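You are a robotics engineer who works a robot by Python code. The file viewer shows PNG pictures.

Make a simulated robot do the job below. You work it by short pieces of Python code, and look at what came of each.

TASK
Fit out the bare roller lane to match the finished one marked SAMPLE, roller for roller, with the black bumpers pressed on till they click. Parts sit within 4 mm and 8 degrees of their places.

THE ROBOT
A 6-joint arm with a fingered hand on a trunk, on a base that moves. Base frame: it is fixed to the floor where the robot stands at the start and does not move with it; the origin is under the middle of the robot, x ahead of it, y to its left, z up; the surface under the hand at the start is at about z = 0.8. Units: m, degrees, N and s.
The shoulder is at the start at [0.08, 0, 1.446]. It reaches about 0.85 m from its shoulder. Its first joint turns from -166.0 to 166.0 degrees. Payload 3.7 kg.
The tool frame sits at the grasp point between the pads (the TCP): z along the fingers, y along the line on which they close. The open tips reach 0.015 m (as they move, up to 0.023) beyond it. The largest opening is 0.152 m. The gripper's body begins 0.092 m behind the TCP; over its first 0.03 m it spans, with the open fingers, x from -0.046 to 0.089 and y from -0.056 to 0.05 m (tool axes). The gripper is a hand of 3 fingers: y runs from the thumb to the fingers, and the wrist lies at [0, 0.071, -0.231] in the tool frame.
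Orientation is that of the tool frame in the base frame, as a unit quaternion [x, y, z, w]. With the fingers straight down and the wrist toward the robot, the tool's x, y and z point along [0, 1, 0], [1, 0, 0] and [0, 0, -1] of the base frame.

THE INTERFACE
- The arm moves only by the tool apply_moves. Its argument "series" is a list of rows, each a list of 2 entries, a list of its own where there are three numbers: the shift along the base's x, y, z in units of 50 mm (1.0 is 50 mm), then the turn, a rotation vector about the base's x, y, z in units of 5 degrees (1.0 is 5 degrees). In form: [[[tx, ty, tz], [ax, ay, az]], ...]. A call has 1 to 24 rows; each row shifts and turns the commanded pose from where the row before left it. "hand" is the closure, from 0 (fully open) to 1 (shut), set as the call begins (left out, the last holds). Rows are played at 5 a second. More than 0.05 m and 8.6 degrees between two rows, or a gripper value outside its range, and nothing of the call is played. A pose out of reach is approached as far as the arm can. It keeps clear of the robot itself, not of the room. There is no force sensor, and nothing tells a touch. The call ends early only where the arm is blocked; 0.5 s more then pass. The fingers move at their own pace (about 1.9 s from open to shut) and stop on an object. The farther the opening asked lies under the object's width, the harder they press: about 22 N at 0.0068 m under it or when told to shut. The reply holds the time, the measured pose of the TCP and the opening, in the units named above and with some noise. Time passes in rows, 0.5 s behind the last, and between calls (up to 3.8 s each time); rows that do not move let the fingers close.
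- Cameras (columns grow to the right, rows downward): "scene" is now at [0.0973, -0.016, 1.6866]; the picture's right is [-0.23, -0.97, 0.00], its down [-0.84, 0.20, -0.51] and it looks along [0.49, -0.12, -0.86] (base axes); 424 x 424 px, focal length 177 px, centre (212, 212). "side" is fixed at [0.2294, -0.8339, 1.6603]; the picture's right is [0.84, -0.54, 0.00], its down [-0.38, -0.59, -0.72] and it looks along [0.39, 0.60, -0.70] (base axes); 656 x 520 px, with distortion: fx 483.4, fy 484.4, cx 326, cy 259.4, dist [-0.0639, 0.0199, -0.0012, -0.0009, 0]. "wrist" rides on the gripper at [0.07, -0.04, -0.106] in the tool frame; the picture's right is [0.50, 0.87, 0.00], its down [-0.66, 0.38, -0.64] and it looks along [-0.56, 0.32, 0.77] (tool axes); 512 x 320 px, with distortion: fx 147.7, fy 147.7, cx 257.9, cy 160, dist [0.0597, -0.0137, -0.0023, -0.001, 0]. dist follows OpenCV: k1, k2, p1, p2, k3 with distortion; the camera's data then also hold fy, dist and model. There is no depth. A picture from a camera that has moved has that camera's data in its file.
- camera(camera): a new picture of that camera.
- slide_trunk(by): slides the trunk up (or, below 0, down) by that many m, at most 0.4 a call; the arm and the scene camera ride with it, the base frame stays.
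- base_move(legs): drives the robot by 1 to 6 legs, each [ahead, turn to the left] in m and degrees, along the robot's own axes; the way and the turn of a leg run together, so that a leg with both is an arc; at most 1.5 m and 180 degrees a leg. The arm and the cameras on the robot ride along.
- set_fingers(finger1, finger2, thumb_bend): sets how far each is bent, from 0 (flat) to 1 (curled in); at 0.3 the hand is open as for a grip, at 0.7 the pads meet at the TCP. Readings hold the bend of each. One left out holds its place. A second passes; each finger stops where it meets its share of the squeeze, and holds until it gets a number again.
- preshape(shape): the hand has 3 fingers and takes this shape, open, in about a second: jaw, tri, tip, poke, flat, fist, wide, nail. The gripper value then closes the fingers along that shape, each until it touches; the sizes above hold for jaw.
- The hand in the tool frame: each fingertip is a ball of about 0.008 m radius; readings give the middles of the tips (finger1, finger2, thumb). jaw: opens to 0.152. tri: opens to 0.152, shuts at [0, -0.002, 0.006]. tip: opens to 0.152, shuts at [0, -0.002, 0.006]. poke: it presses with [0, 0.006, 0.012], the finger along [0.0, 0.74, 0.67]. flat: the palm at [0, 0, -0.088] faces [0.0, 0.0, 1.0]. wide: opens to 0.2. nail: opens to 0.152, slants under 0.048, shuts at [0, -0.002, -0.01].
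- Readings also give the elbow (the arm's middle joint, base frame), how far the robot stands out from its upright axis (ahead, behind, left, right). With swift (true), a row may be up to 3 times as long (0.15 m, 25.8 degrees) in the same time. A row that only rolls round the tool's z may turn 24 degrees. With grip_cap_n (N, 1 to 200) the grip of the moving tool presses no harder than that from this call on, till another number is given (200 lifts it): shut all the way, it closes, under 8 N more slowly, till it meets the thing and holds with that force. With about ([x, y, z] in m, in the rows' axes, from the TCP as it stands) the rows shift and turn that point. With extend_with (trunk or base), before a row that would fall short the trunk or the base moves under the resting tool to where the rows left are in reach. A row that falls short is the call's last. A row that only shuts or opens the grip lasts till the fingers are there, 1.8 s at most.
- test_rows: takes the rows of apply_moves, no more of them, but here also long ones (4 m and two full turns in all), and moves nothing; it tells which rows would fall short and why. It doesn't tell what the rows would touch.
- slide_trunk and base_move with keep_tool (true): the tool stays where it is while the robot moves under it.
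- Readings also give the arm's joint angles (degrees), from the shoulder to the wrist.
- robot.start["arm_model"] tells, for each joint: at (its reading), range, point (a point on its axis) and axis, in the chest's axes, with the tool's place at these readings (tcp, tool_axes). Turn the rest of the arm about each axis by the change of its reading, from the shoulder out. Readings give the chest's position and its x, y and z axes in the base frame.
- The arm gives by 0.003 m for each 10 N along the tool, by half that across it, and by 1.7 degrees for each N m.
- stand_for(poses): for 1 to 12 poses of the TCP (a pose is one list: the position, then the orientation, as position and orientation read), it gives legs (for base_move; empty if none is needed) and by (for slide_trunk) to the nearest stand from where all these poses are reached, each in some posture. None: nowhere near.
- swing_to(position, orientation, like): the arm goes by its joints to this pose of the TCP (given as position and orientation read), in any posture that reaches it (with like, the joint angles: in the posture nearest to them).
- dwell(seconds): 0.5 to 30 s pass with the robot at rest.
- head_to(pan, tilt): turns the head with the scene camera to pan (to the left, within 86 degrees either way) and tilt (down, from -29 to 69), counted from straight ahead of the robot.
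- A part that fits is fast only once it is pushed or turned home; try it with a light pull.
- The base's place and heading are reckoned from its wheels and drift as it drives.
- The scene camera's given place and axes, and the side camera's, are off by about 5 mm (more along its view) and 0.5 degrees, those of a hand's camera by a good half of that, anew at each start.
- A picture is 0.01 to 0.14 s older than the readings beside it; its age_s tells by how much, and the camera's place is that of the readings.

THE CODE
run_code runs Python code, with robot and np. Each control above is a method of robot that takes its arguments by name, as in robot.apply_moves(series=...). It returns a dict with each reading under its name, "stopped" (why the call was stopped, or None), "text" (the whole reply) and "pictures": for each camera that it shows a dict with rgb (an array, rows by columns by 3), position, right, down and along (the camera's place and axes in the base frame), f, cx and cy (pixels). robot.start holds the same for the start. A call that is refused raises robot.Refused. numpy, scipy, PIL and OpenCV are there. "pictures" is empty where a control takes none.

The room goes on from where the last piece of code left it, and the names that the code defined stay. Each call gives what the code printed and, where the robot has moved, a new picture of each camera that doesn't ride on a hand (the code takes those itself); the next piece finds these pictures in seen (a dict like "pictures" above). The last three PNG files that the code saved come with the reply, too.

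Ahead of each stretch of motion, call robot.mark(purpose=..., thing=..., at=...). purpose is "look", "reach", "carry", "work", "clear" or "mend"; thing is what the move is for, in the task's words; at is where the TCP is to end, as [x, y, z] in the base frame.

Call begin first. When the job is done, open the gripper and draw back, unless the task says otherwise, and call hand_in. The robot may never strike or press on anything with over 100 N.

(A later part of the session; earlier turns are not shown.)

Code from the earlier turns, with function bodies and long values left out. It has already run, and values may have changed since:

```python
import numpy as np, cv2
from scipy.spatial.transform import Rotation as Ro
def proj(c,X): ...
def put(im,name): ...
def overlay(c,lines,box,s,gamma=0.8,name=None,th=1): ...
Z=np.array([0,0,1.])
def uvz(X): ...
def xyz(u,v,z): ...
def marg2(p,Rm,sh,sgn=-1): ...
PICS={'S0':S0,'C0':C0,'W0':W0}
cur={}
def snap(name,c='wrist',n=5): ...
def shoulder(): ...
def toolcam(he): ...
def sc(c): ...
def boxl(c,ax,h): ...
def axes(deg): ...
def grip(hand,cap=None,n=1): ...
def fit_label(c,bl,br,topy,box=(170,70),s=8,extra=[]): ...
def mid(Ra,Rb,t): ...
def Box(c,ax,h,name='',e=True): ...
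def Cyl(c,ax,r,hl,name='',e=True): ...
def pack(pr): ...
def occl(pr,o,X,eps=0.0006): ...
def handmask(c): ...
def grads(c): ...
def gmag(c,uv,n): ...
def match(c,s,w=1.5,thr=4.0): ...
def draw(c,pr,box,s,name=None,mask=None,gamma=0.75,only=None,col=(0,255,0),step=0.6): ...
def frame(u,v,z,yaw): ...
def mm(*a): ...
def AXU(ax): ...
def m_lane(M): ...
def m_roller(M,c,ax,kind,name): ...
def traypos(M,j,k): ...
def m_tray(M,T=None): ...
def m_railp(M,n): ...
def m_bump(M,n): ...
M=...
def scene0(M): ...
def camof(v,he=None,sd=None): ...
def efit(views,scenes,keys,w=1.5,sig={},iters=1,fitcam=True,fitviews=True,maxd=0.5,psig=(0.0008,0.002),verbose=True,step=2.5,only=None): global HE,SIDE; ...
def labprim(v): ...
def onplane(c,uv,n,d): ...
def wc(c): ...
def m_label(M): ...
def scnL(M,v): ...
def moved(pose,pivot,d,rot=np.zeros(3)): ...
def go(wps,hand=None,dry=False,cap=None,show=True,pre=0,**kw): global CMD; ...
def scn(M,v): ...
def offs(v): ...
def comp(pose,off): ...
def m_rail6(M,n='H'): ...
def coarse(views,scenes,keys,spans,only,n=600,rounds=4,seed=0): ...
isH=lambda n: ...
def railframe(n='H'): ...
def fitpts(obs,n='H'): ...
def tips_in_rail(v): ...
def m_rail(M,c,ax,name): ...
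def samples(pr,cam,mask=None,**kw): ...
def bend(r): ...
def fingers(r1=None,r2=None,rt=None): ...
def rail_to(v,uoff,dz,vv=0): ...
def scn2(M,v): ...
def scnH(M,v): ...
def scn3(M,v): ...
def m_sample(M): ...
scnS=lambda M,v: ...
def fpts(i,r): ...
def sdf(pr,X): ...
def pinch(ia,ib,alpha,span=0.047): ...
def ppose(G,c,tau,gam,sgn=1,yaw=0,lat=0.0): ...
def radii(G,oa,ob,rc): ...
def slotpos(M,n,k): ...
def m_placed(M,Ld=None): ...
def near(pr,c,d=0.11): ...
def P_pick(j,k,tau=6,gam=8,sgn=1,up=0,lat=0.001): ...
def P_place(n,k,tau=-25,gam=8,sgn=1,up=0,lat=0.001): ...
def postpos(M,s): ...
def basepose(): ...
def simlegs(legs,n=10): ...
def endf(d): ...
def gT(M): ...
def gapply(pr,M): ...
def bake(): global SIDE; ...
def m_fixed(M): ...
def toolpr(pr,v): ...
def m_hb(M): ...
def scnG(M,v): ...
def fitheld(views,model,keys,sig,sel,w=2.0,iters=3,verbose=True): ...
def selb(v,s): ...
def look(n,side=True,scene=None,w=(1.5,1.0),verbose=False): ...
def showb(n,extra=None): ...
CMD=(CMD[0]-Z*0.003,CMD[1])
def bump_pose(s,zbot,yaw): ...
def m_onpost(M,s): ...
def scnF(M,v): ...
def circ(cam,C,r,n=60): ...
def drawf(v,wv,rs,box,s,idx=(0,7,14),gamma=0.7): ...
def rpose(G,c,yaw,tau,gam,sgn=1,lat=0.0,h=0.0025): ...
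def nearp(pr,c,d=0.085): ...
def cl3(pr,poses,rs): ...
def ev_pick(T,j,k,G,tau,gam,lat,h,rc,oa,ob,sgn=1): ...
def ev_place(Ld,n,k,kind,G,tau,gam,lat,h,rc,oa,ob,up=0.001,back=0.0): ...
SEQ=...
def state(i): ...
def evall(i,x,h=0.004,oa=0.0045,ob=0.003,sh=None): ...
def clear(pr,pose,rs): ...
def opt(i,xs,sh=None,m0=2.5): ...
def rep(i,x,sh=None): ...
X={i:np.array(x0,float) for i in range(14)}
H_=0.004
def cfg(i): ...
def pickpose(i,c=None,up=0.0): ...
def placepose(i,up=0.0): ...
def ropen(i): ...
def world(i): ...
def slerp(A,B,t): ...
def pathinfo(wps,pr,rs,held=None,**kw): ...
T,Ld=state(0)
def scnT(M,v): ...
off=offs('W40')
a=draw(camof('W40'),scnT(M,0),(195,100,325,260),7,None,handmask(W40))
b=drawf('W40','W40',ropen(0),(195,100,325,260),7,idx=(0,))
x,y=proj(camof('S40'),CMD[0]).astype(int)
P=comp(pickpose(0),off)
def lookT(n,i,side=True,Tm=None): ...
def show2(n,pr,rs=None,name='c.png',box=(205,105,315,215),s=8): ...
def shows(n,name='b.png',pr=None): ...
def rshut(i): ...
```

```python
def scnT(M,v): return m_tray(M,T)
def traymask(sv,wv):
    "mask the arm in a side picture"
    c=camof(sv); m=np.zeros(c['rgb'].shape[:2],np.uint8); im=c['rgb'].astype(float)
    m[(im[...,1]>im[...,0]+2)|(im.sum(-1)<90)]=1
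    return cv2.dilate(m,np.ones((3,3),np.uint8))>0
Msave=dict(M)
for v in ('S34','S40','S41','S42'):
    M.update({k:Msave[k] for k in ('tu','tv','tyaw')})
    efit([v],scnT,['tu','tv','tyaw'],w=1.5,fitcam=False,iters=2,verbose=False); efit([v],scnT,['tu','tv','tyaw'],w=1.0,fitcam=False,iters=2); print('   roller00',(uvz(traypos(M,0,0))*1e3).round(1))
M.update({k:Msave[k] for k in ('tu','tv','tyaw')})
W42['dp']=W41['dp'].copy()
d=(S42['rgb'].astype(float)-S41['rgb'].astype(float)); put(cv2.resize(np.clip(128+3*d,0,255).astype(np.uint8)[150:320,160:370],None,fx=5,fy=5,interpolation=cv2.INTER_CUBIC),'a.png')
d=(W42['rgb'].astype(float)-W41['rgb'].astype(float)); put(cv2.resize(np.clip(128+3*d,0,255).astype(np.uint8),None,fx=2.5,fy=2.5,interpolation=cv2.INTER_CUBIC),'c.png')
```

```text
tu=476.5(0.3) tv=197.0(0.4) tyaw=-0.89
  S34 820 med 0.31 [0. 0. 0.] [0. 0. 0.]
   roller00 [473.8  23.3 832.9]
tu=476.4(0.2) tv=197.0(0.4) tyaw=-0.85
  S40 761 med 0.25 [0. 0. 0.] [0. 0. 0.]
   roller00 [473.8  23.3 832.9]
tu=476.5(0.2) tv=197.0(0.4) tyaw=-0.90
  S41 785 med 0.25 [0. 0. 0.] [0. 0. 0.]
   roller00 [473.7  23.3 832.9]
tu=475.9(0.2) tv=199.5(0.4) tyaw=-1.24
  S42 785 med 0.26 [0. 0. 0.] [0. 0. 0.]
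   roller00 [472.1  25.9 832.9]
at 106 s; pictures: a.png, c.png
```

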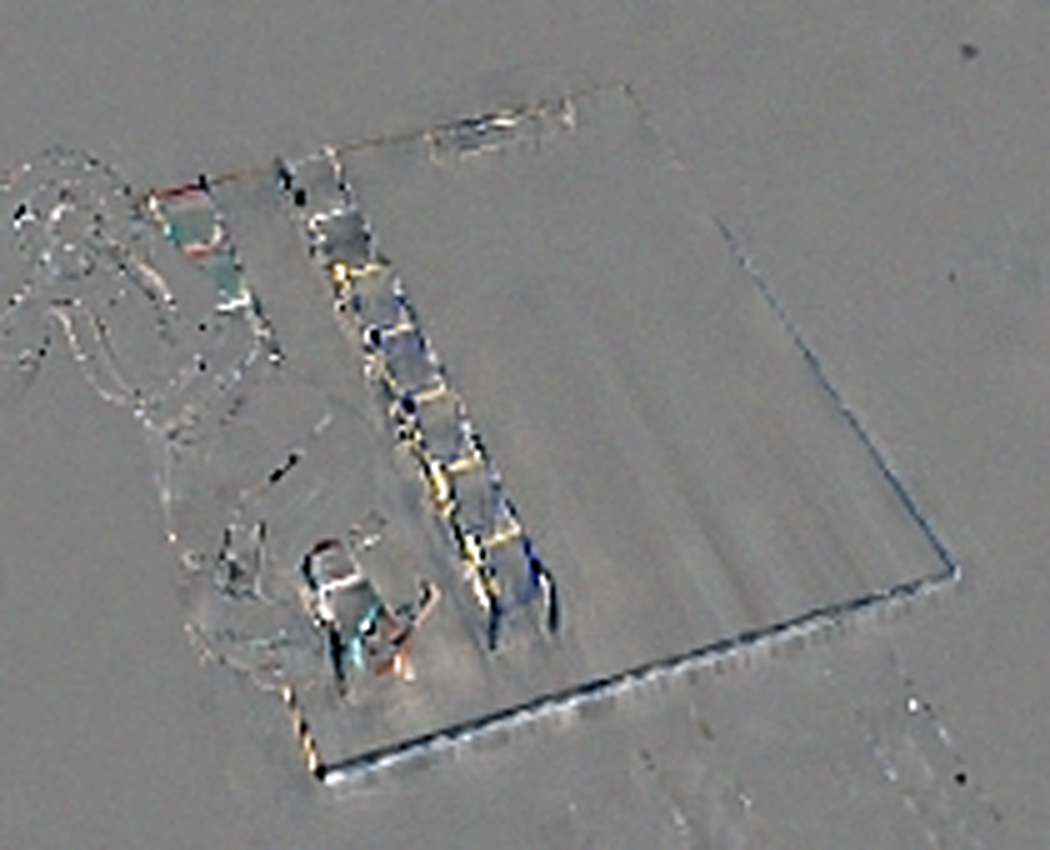

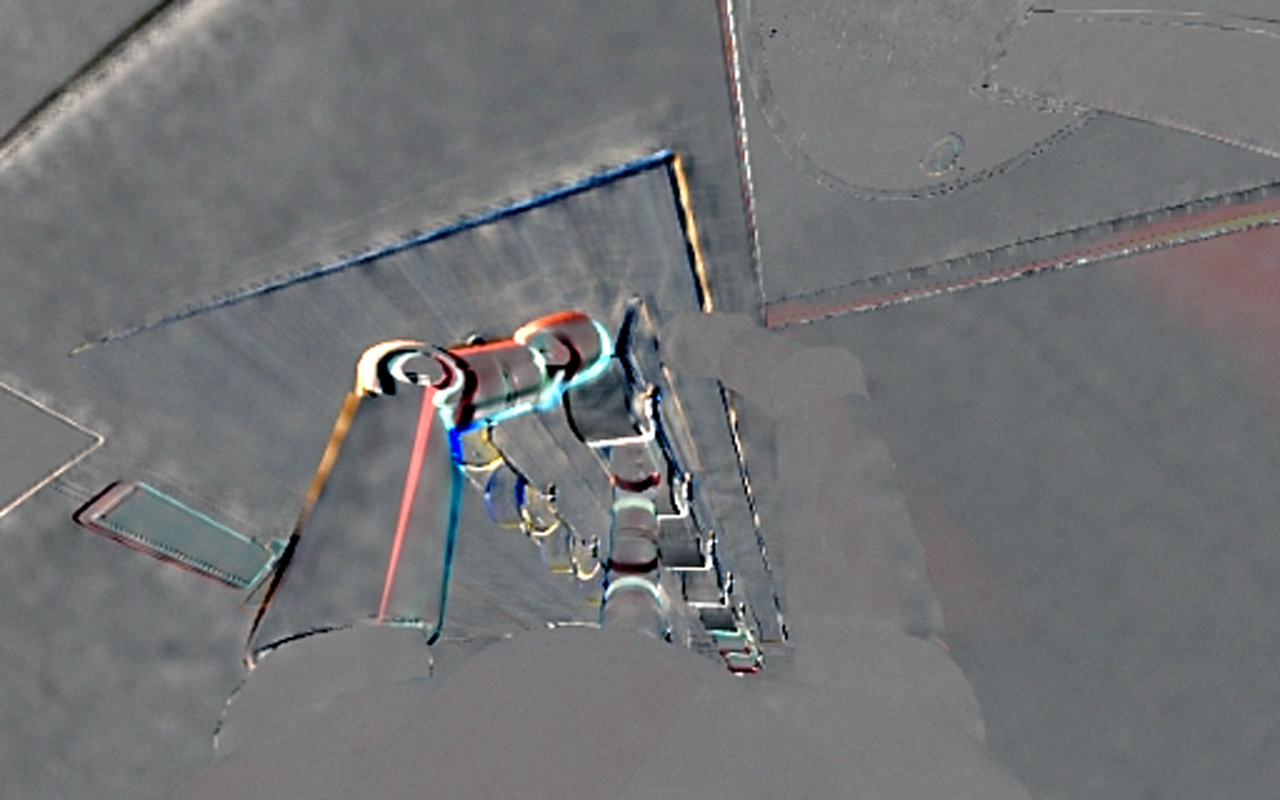

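```python
M['tu']+=-0.6; M['tv']+=2.5; M['tyaw']+=-0.34
robot.mark(purpose='carry',thing='white roller',at=placepose(0)[0].tolist())
go([(CMD[0]+Z*0.012,CMD[1],0.3),(CMD[0]+Z*0.045,CMD[1])],vmax=0.03,smooth=0)
T1=state(1)[0]
o2=lookT(43,0,Tm=T1)
src='''
def m_hr(M,i):
    "held roller in the tool frame; offsets ra (along axle), rb (along pinch), rc (up), turns ry, rr from the planned seat"
    (j,k),(n,m),kind,sgn=SEQ[i]; G,gam,tp,tq,lat,rc=cfg(i); ax=axes(0); c=np.zeros(3)
    p,R_=rpose(G,c,0,0,gam,1,lat,H_)
    Rr=Ro.from_rotvec(np.radians(Z*M['ry']+ax[1]*M['rr_'])).as_matrix()
    cc=(M['ra']*ax[0]+M['rb']*ax[1]+M['rc']*Z)*1e-3
    return m_roller(M,R_.T@(cc-p),(ax@Rr.T)@R_,kind,'h')
'''
open('lib12.py','a').write(src); exec(src)
M.update(ra=-1,rb=2.5,rc=0.5,ry=0,rr_=0)
box=(205,115,295,195)
put(np.hstack([draw(camof('W43'),toolpr(m_hr(M,0),'W43'),box,10),overlay(W43,[],box,10,0.75)]),'c.png'); shows(43,pr=toolpr(m_hr(M,0),'W43'))
```

```text
rows 4 q4 min 121 q6 min -102 max -94 q7 -114..-107 maxstep 4 elbow z 1.00
stopped None | t 106.9 pos [ 0.4603 -0.0489  0.8837] uvz [0.4626 0.0156 0.8837] open 0.0148 bend [0.64, 0.54, 0.66]
  q [-60.5, -5.3, 0.0, 127.8, -42.4, -101.7, -114.7] chest [0.1039, -0.0374, 1.3409] base [0.1024, -0.0364, -37.6] tips [[0.0176, 0.0101, 0.0062], [-0.032, 0.0187, 0.0086], [0.0004, -0.0141, 0.0055]]
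   err mm [1.6 0.6 0.8] deg [-0.01  0.03  0.19]
W43 cam in tool [ 0.0701 -0.0397 -0.1077] [-36.2851 -20.8561  57.5447]

  W43 828 med 0.34 [-1.3 -2.4  2.1] [0.02 0.01 0.03]
   true-cmd [ 0.  -1.8  3.7] [0.02 0.1  0.19]
   true-wanted [ 2.  -1.8 45.7] [0.25 0.22 0.48]
at 107 s; pictures: scene, side, c.png, b.png
```

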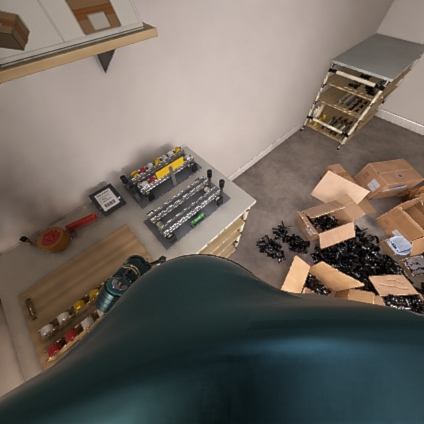

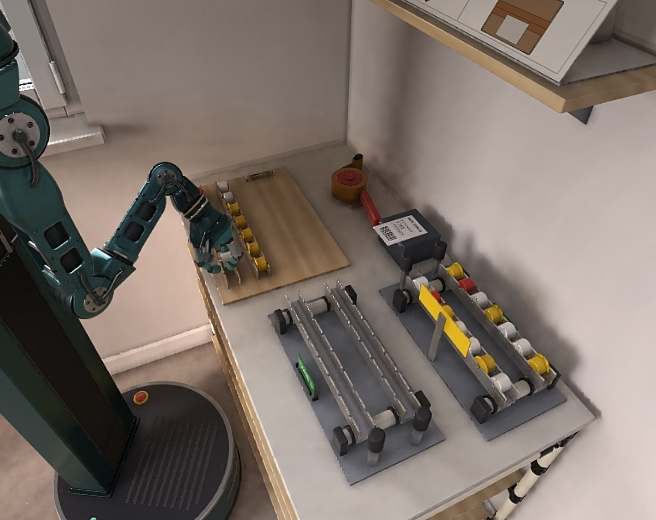

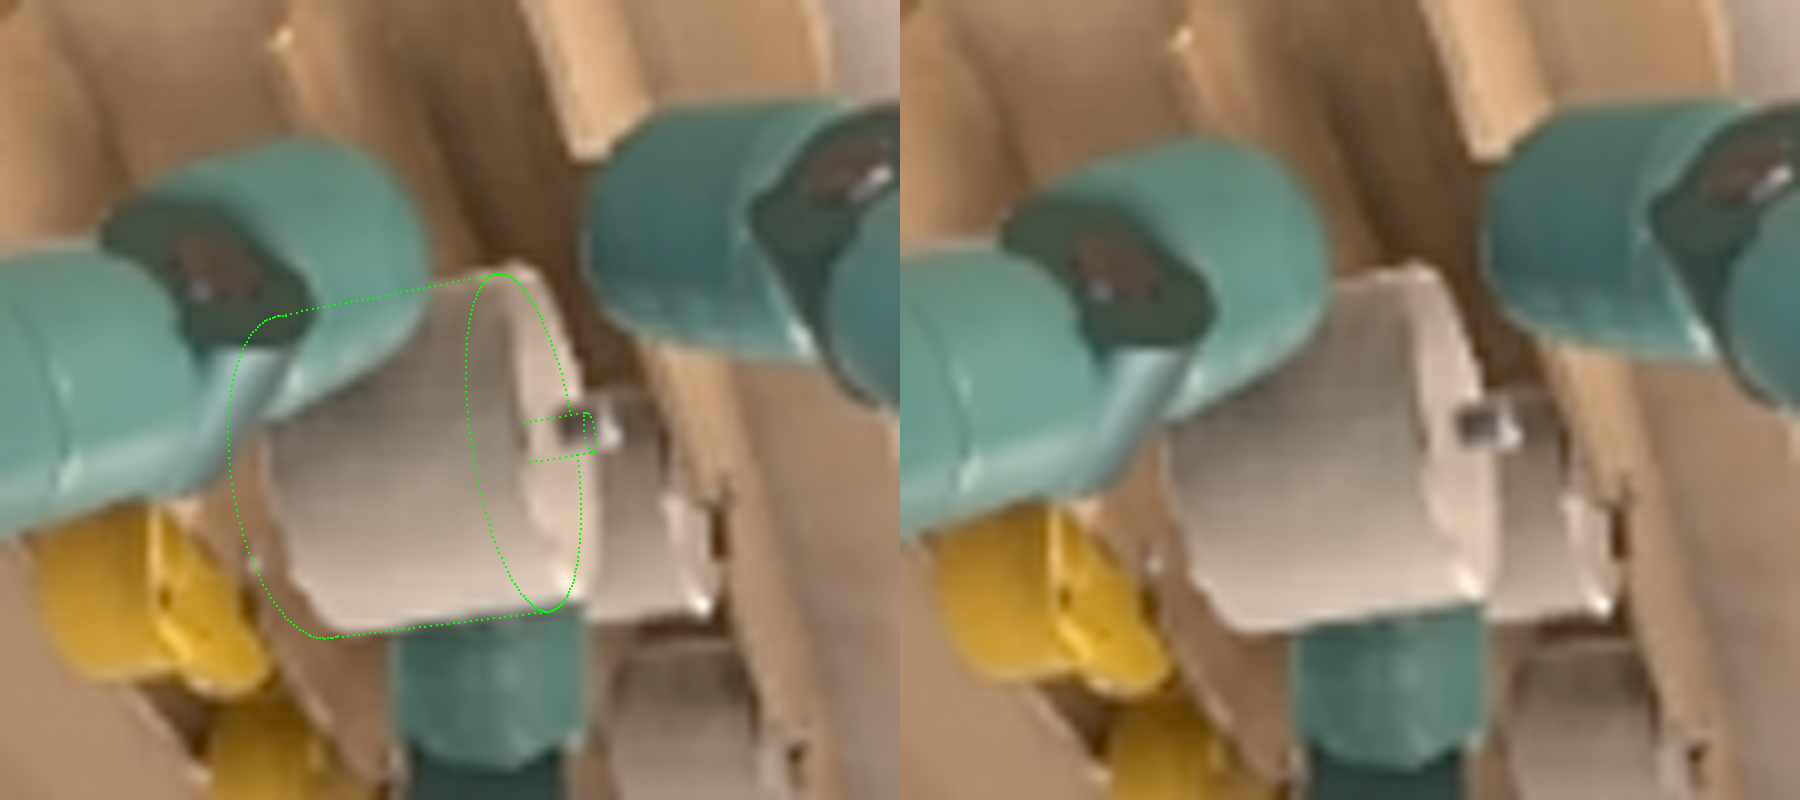

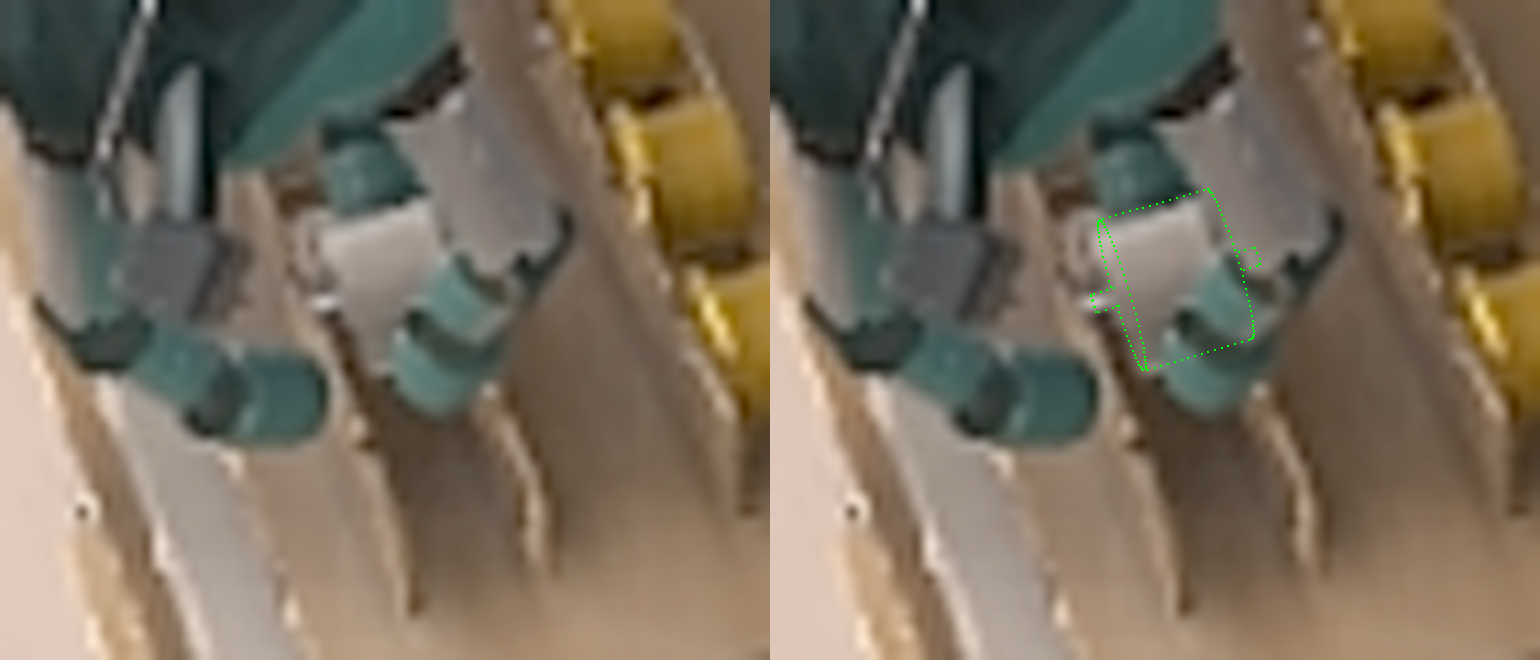

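```python
src='''
def thumbmask(v):
    c=PICS[v]
    if 'tm' not in c:
        im=c['rgb'].astype(float); m=((im[...,1]>im[...,0]+4)&(im[...,2]>im[...,0]-12)).astype(np.uint8)
        m[165:]=0; m[:,254:]=0; m[:120]=0; m[:,:205]=0
        n,lab,st,_=cv2.connectedComponentsWithStats(m); k=1+st[1:,4].argmax()
        pts=np.argwhere(lab==k)[:,::-1]; m=np.zeros_like(m); cv2.fillConvexPoly(m,cv2.convexHull(pts.astype(np.int32)),1)
        c['tm']=cv2.dilate(m,np.ones((4,4),np.uint8))>0
    return c['tm']
def selr(v,s):
    uv=s['uv'].round().astype(int); return ~thumbmask(v)[uv[:,1],uv[:,0]]
RK=['ra','rb','rc','ry','rr_']
def fitroller(views,i,w=3.0,sig=dict(ra=2,rb=2,rc=1.5,ry=4,rr_=4)):
    fitheld(views,lambda M:m_hr(M,i),RK,sig,selr,w=w,iters=3,verbose=False); return fitheld(views,lambda M:m_hr(M,i),RK,sig,selr,w=1.5,iters=2)
def showr(n,i,extra=[],box=(205,115,295,195),s=10,name='c.png'):
    v='W%d'%n; put(np.hstack([draw(camof(v),toolpr(m_hr(M,i),v)+extra,box,s,None,thumbmask(v)),overlay(PICS[v],[],box,s,0.75)]),name)
'''
open('lib12.py','a').write(src); exec(src)
M.update(ra=-3.5,rb=2,rc=0,ry=2,rr_=0)
fitroller(['W43'],0); showr(43,0); shows(43,pr=toolpr(m_hr(M,0),'W43'))
```

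```text
ra=-3.7(0.2) rb=2.3(0.3) rc=0.1(0.4) ry=-3.2(0.3) rr_=-4.0(0.3) n [248] med 0.36
at 107 s; pictures: c.png, b.png
```

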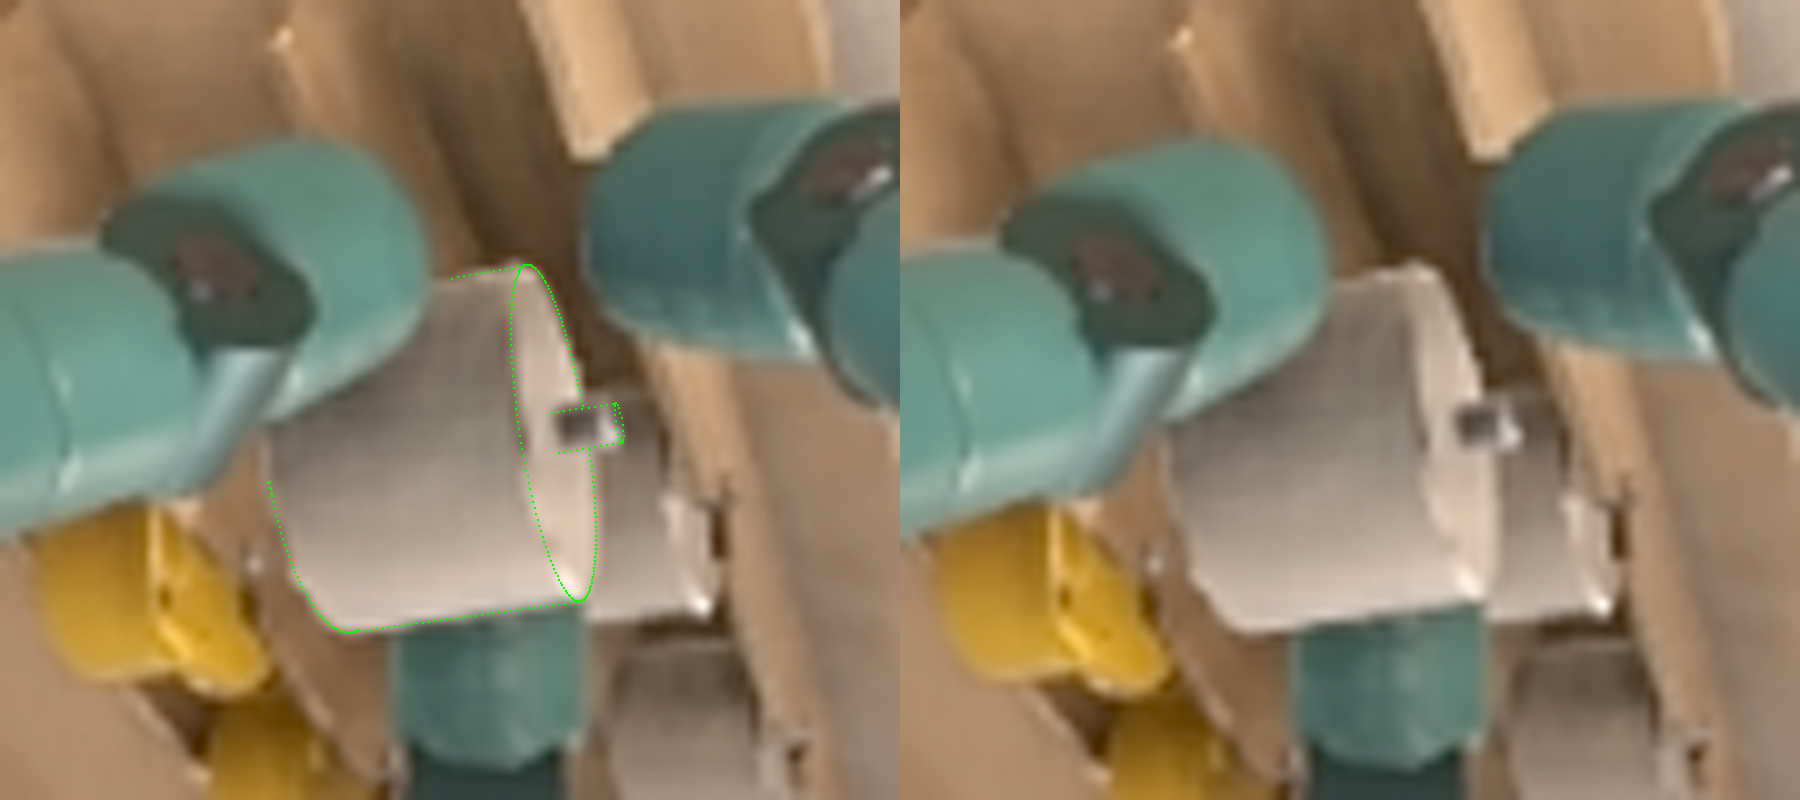

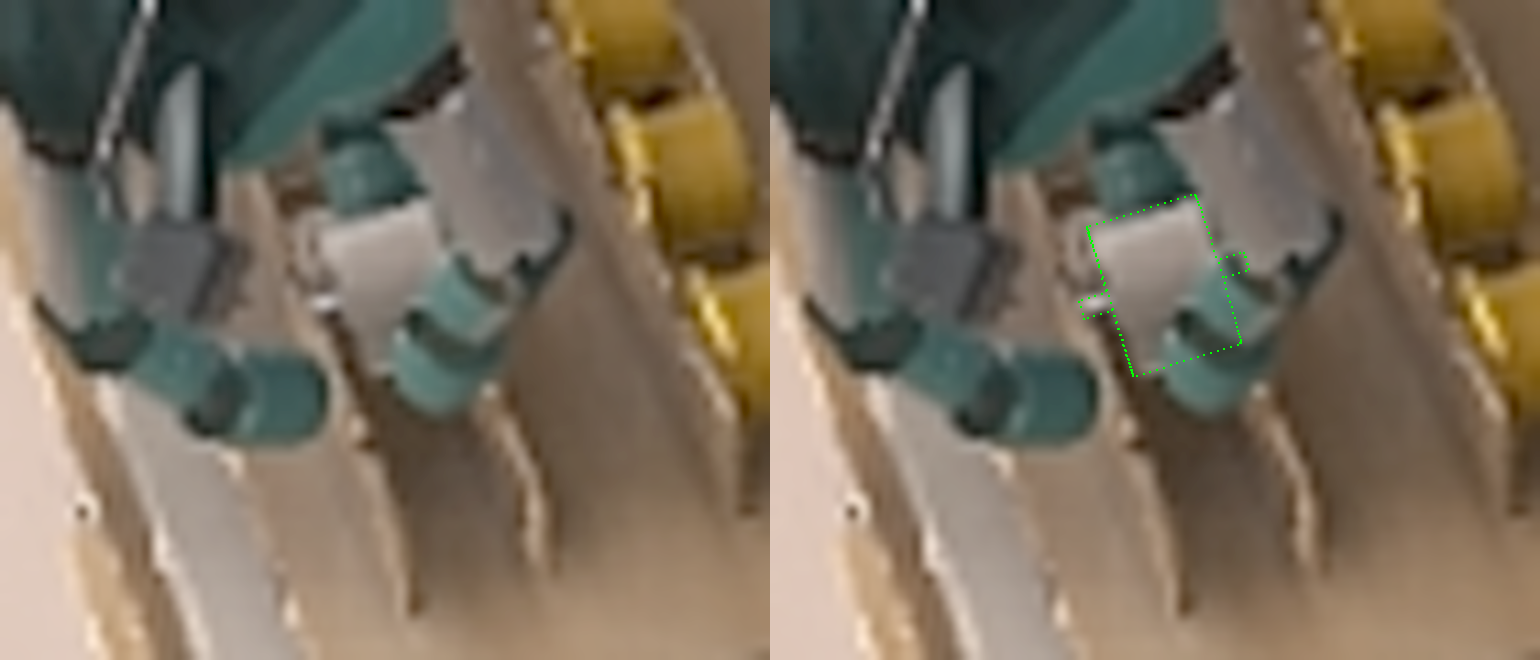

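```python
Hs={k:M[k] for k in RK}
M.update(ra=-2,rb=2,rc=0,ry=0,rr_=0); fitroller(['W42'],0); a=draw(camof('W42'),toolpr(m_hr(M,0),'W42'),(205,115,295,195),7,None,thumbmask('W42'))
M.update(ra=0,rb=0.5,rc=0,ry=0,rr_=0); fitroller(['W41'],0); a0=draw(camof('W41'),toolpr(m_hr(M,0),'W41'),(205,115,295,195),7,None,thumbmask('W41'))
M.update(Hs); snap('W44'); fitroller(['W44'],0); b=draw(camof('W44'),toolpr(m_hr(M,0),'W44'),(205,115,295,195),7,None,thumbmask('W44'))
put(np.hstack([a0,a,b]),'c.png')
```

```text
ra=-1.8(0.2) rb=0.7(0.4) rc=1.4(0.4) ry=0.6(0.4) rr_=-1.4(0.4) n [221] med 0.39
ra=-0.0(0.2) rb=-0.8(0.4) rc=1.3(0.4) ry=-2.6(0.4) rr_=-1.4(0.4) n [213] med 0.4
W44 cam in tool [ 0.0701 -0.0397 -0.1077] [-36.2851 -20.8561  57.5447]
ra=-3.7(0.2) rb=2.2(0.3) rc=0.1(0.4) ry=-3.1(0.3) rr_=-4.1(0.3) n [249] med 0.43
at 107 s; pictures: c.png
```

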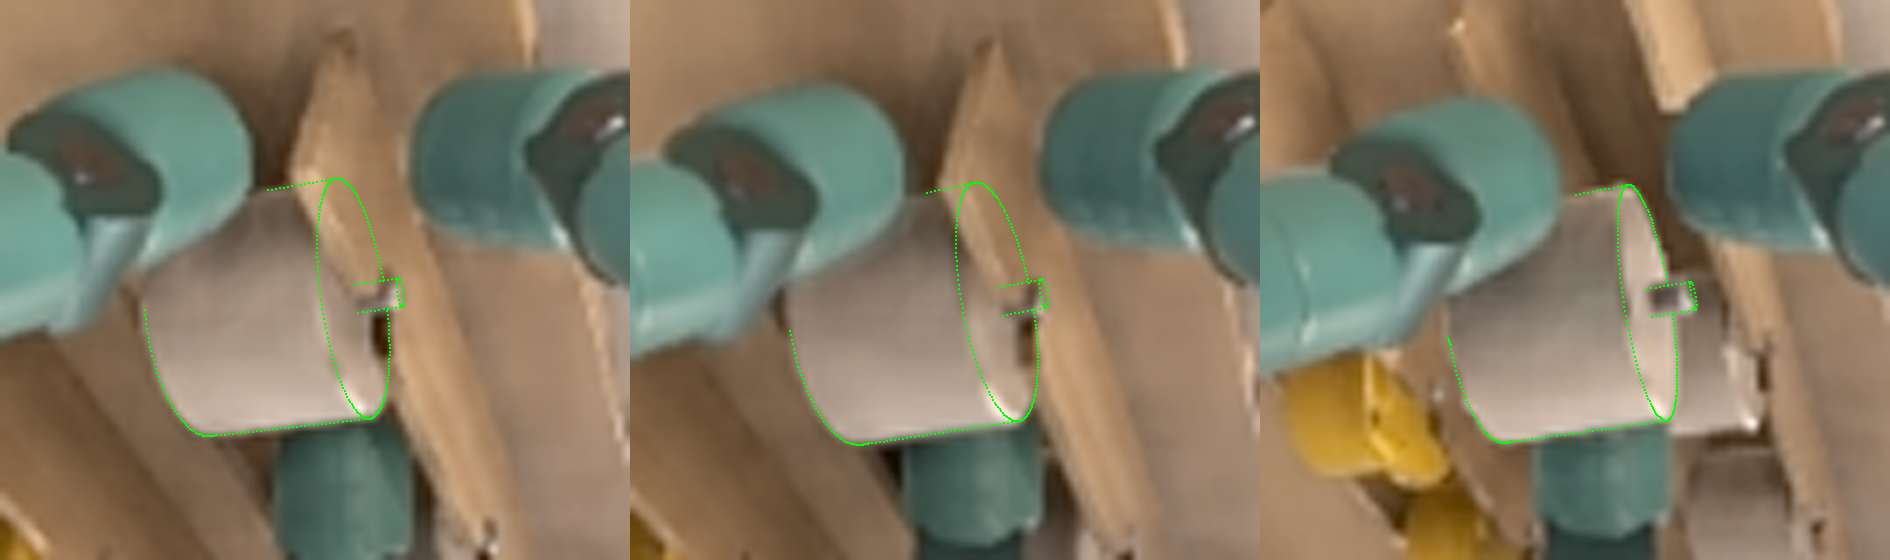

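```python
src='''
FO=np.array([-0.0016,0.0012,0.0])
if '_fpts0' not in globals(): _fpts0=fpts
def fpts(i,r):
    C,Rr=_fpts0(i,r); return C+FO,Rr
def rpose(G,c,yaw,tau,gam,sgn=1,lat=0.0,h=0.0025):
    p,R_=ppose(G,c,tau,gam,sgn,yaw,lat); ax=axes(yaw); d=-R_[:,2]; d=d-ax[0]*(d@ax[0]); d/=np.linalg.norm(d)
    return p+d*h-R_@FO,R_
def placeheld(i,up=0.0,du=0.0,dv=0.0):
    _,(n,m),kind,sgn=SEQ[i]; c,ax=slotpos(M,n,m); R_=placepose(i)[1]; b=m_hr(M,i)[0]; a=R_@b[2][2]
    x=np.cross(a,ax[0]); R_=Ro.from_rotvec(x/np.linalg.norm(x)*np.arcsin(np.linalg.norm(x))).as_matrix()@R_
    return c+Z*up+ax[0]*du+ax[1]*dv-R_@b[1],R_
def heldpts(i):
    out=[]
    for k,c,ax,h,nm,e in m_hr(M,i):
        an=np.linspace(0,2*np.pi,32,endpoint=False)[:,None]
        for s in (-1,1): out.append(c+s*h[2]*ax[2]+h[0]*(np.cos(an)*ax[0]+np.sin(an)*ax[1]))
    return np.concatenate(out)
def tipr(): return list(np.hypot(*np.array(cur['fingertips'])[:,:2].T))
'''
open('lib12.py','a').write(src); exec(src)
M.update(rb=0.3,ra=-4.1); fitroller(['W43','W44'],0)
i=0
for tq in (-8,-12,-16,-21):
    X[0][3]=tq; Q=placeheld(0,0.001); pr=nearp(world(0),Q[0]); print(tq,clear(pr,Q,tipr()),clear(pr,Q,[0.0203,0.042,0.021]),round(marg2(*Q,shoulder()),1))
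X[0][3]=-14
OFFL=(xyz(0.002,0.0,0.002),np.eye(3))
Hv=comp(placeheld(0,0.030),OFFL)
wps=[(xyz(0.50,-0.04,0.935),slerp(CMD[1],Hv[1],0.15)),(Hv[0]+xyz(-0.015,0.06,0.03),slerp(CMD[1],Hv[1],0.92)),(Hv[0]+Z*0.016,Hv[1],0.7),Hv+(0.3,)]
pathinfo(wps,world(1)[:0]+m_tray(M,T1)+m_fixed(M)+m_onpost(M,1)+m_onpost(M,-1),tipr(),heldpts(0),vmax=0.045,smooth=0.4);
```

```text
ra=-4.0(0.1) rb=0.3(0.2) rc=0.0(0.3) ry=-3.1(0.2) rr_=-4.1(0.2) n [250, 251] med 0.41
-8 [(2.418, 'Bwall', 0), (1.749, 'Bwall', 3), (2.207, 'Bwall', 1)] [(2.426, 'Bwall', 0), (0.573, 'Bwall', 3), (-2.095, 'Bwall', 0)] 0.7
-12 [(2.418, 'Bwall', 0), (1.261, 'Bwall', 4), (2.783, 'Bwall', 1)] [(2.426, 'Bwall', 0), (0.098, 'Bwall', 4), (-1.513, 'Bwall', 0)] 2.4
-16 [(2.418, 'Bwall', 0), (0.722, 'Bwall', 5), (3.088, 'Bwall', 0)] [(2.426, 'Bwall', 0), (-0.066, 'Bwall', 5), (-0.57, 'Bwall', 0)] 4.3
-21 [(2.488, 'Bwall', 0), (0.33, 'Bwall', 6), (3.664, 'Bwall', 0)] [(2.496, 'Bwall', 0), (-0.584, 'Bwall', 7), (0.889, 'Bwall', 0)] 7.2
   arm [11, 12, 12, 13, 14, 15, 15, 11, 8, 5, 3, 1, 1, 1, 1]
   clear [33, 58, 99, 48, 30, 29, 32, 31, 35, 34, 34, 29, 21, 11, 5]
at 107 s; pictures: none, as the robot has not moved
```

```python
X[0][3]=-16
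Hv=comp(placeheld(0,0.028),OFFL)
wps=[(xyz(0.50,-0.04,0.935),slerp(CMD[1],Hv[1],0.15)),(Hv[0]+xyz(-0.015,0.06,0.03),slerp(CMD[1],Hv[1],0.92)),(Hv[0]+Z*0.016,Hv[1],0.7),Hv+(0.3,)]
go(wps,vmax=0.045,smooth=0.4)
src='''
def lanepr(M,Ld): return m_fixed(M)+m_onpost(M,1)+m_onpost(M,-1)+m_placed(M,Ld)
def lookL(n,i,side=True,held=True,Ld=None):
    v='W%d'%n; snap(v); Ld=state(i)[1] if Ld is None else Ld
    if side: snap('S%d'%n,'side',5)
    if held:
        fitroller([v],i,w=2.0,sig=dict(ra=1,rb=0.7,rc=0.7,ry=3,rr_=3))
        c=camof(v); m=handmask(PICS[v]).astype(np.uint8); uv=proj(c,c['hand'][0]+heldpts(i)@c['hand'][1].T)
        k=np.zeros_like(m); cv2.fillConvexPoly(k,cv2.convexHull(uv.round().astype(np.int32)),1); PICS[v]['mask']=(m|cv2.dilate(k,np.ones((5,5),np.uint8)))>0
    sc=lambda M,v:lanepr(M,Ld)
    efit([v],sc,[],w=2.0,fitcam=False,iters=2,psig=(0.0015,0.003),verbose=False,maxd=0.35); efit([v],sc,[],w=1.0,fitcam=False,iters=2,psig=(0.0015,0.003),maxd=0.35)
    o=offs(v)
    if held:
        b=toolpr(m_hr(M,i),v)[0]; c,ax=slotpos(M,*SEQ[i][1]); d=ax@(b[1]-c)*1e3; a=ax@b[2][2]
        print('   roller-seat',d.round(1),'yaw %.1f roll %.1f'%(np.degrees(a[1]),np.degrees(-a[2]))); return o,d
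    return o
def showL(n,i,held=True,Ld=None,box=(185,85,315,225),s=7):
    v='W%d'%n; pr=lanepr(M,state(i)[1] if Ld is None else Ld)+(toolpr(m_hr(M,i),v) if held else [])
    put(np.hstack([draw(camof(v),pr,box,s,None,thumbmask(v)),overlay(PICS[v],[],box,s,0.8)]),'c.png')
    if 'S%d'%n in PICS: shows(n,pr=pr)
'''
open('lib12.py','a').write(src); exec(src)
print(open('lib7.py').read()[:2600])
off,d=lookL(45,0); showL(45,0)
```

```text
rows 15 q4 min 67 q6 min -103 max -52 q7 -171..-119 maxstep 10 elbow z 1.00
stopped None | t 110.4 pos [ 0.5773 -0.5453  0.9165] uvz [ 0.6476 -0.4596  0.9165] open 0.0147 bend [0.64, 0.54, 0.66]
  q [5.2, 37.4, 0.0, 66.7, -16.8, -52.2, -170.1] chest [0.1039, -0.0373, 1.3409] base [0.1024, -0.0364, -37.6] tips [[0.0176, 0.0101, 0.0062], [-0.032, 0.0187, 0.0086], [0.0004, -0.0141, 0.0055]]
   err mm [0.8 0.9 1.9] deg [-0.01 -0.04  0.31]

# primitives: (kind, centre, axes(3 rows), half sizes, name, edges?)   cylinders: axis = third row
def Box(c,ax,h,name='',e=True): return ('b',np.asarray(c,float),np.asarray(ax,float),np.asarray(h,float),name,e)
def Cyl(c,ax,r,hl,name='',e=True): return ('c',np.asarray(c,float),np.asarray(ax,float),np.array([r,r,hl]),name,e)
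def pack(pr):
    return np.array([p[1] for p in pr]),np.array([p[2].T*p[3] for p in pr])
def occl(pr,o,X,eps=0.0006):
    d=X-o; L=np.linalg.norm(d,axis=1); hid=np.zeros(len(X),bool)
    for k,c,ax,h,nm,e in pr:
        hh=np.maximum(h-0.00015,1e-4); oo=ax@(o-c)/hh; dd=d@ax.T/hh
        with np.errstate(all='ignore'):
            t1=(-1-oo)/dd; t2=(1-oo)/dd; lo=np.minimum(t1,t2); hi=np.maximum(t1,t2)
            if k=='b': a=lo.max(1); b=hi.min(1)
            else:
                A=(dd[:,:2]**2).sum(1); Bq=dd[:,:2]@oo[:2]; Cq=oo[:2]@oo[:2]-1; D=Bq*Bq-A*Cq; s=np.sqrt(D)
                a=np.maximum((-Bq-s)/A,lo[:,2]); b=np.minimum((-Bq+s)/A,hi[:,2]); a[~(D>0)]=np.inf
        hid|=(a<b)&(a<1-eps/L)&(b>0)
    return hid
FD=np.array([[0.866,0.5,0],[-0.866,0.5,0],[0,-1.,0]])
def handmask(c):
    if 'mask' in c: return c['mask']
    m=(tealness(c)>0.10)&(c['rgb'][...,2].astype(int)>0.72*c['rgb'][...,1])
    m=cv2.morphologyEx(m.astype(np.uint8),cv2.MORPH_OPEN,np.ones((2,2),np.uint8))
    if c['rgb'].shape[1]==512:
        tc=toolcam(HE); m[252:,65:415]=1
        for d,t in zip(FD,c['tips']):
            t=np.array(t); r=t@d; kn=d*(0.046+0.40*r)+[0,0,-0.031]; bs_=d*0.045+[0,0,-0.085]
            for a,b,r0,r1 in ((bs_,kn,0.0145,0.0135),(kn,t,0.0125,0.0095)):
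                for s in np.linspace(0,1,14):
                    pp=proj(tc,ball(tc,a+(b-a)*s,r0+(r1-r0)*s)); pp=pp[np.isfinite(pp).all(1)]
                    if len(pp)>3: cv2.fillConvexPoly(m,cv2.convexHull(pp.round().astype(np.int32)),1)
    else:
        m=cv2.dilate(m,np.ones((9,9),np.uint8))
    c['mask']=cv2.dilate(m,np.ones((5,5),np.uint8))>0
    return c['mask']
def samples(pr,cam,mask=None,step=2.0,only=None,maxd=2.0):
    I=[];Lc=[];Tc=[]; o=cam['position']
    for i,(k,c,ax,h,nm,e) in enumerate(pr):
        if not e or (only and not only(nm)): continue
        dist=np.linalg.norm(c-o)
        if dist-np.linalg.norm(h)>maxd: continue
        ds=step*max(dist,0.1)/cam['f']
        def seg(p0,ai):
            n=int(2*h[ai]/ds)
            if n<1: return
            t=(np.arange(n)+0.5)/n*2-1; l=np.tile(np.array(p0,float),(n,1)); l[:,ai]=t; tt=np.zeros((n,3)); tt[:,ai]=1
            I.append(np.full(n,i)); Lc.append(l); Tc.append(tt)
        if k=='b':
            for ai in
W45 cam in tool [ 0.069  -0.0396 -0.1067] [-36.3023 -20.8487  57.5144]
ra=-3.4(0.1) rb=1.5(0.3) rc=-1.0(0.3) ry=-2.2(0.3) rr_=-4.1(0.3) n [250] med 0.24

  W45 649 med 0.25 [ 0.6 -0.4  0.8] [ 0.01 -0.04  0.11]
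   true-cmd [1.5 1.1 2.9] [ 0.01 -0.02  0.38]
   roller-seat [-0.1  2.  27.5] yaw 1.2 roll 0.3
at 110 s; pictures: scene, side, c.png, b.png
```

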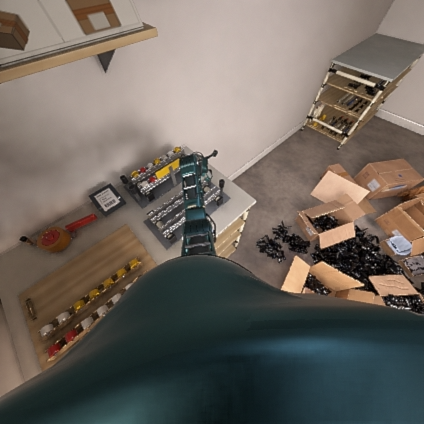

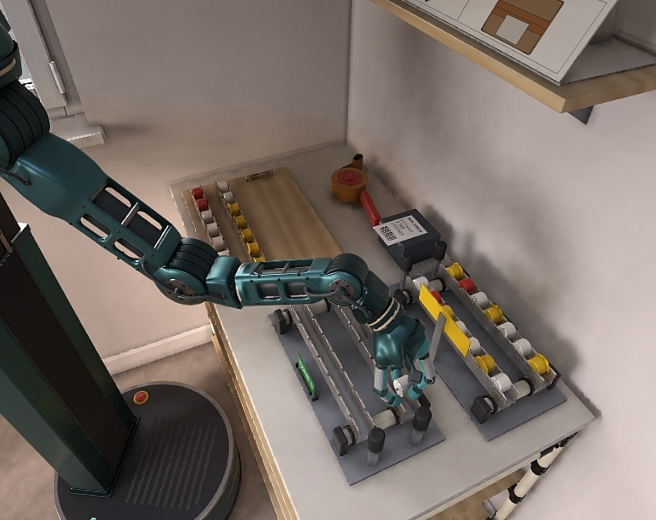

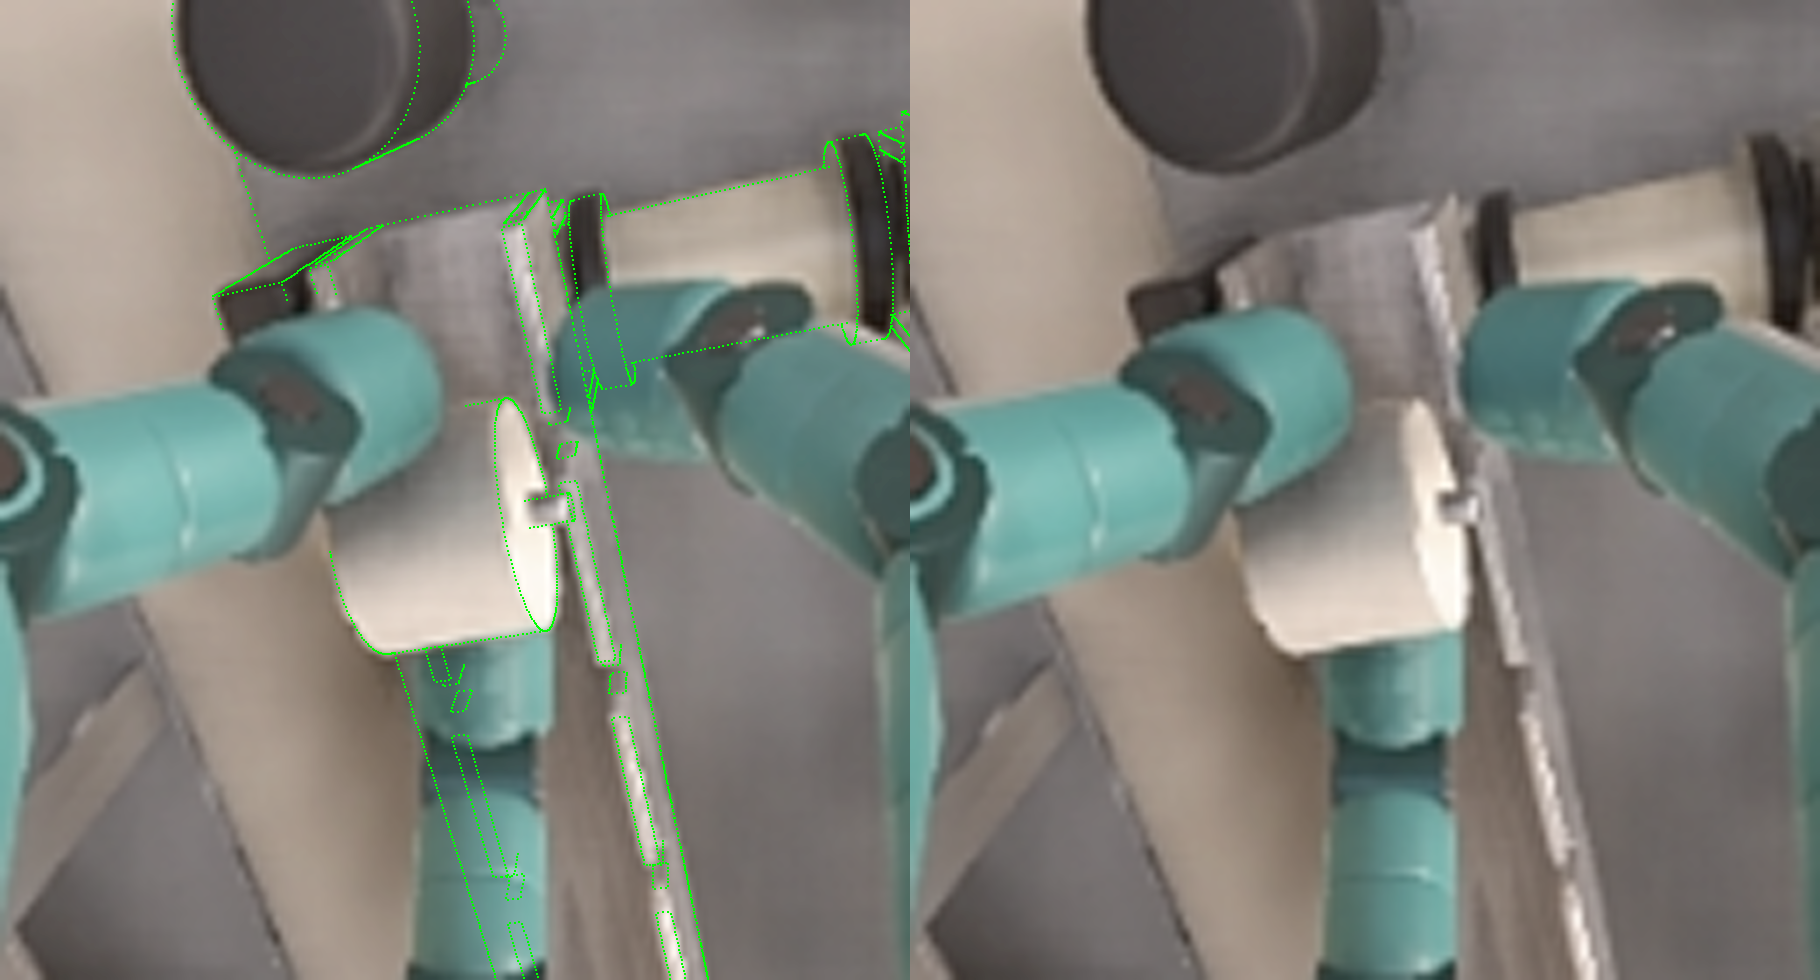

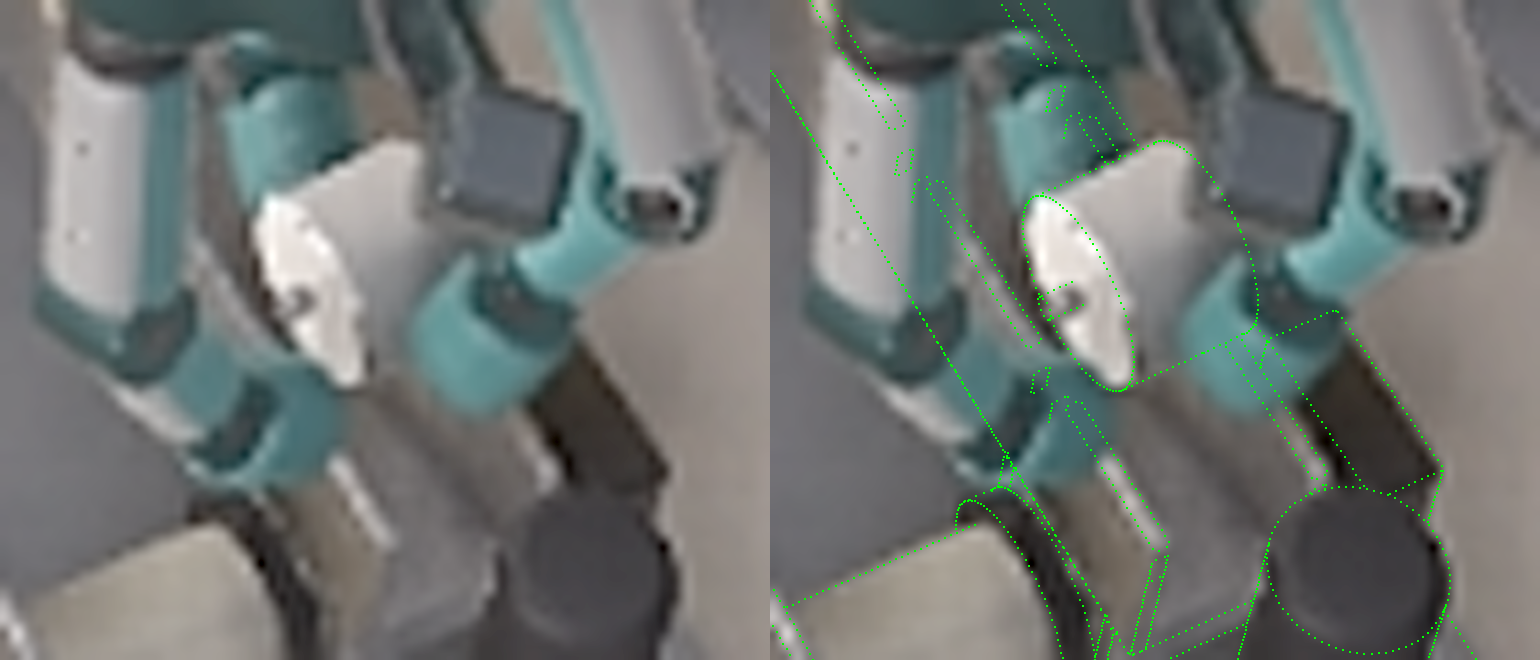

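```python
M.update(ra=-3.6,rb=1.1,rc=-0.65,ry=-2.5)
Q=comp(placeheld(0,0.002,du=-0.0004),off)
print(uvz(Q[0]-CMD[0])*1e3, marg2(*Q,shoulder()))
go([(Q[0]+Z*0.021,Q[1]),Q],vmax=0.008,smooth=0.3)
o2,d=lookL(46,0); showL(46,0)
```

```text
[ -0.4137  -1.5913 -26.0072] 5.477200975504786
   rows 5 q4 min 61 q6 min -51 max -47 q7 -169..-167 maxstep 1 elbow z 1.09
stopped None | t 111.8 pos [ 0.5783 -0.5464  0.891 ] uvz [ 0.6487 -0.4606  0.891 ] open 0.0155 bend [0.64, 0.54, 0.66]
  q [5.1, 37.6, 0.0, 60.9, -19.4, -47.0, -166.5] chest [0.1038, -0.0371, 1.3409] base [0.1024, -0.0364, -37.6] tips [[0.0176, 0.0101, 0.0062], [-0.0322, 0.0182, 0.0091], [0.0006, -0.0147, 0.0059]]
   err mm [2.3 1.5 2.4] deg [-0.09  0.11  0.28]
W46 cam in tool [ 0.071  -0.04   -0.1052] [-36.3948 -20.9571  57.4991]
ra=-1.9(0.2) rb=1.3(0.3) rc=-1.1(0.3) ry=-2.6(0.4) rr_=-4.0(0.3) n [250] med 0.43

  W46 655 med 0.27 [ 0.2 -0.   0.4] [0.02 0.01 0.16]
   true-cmd [2.2 1.2 2.6] [0.02 0.13 0.41]
   roller-seat [1.9 0.3 1.1] yaw -0.1 roll 0.2
at 112 s; pictures: scene, side, c.png, b.png
```

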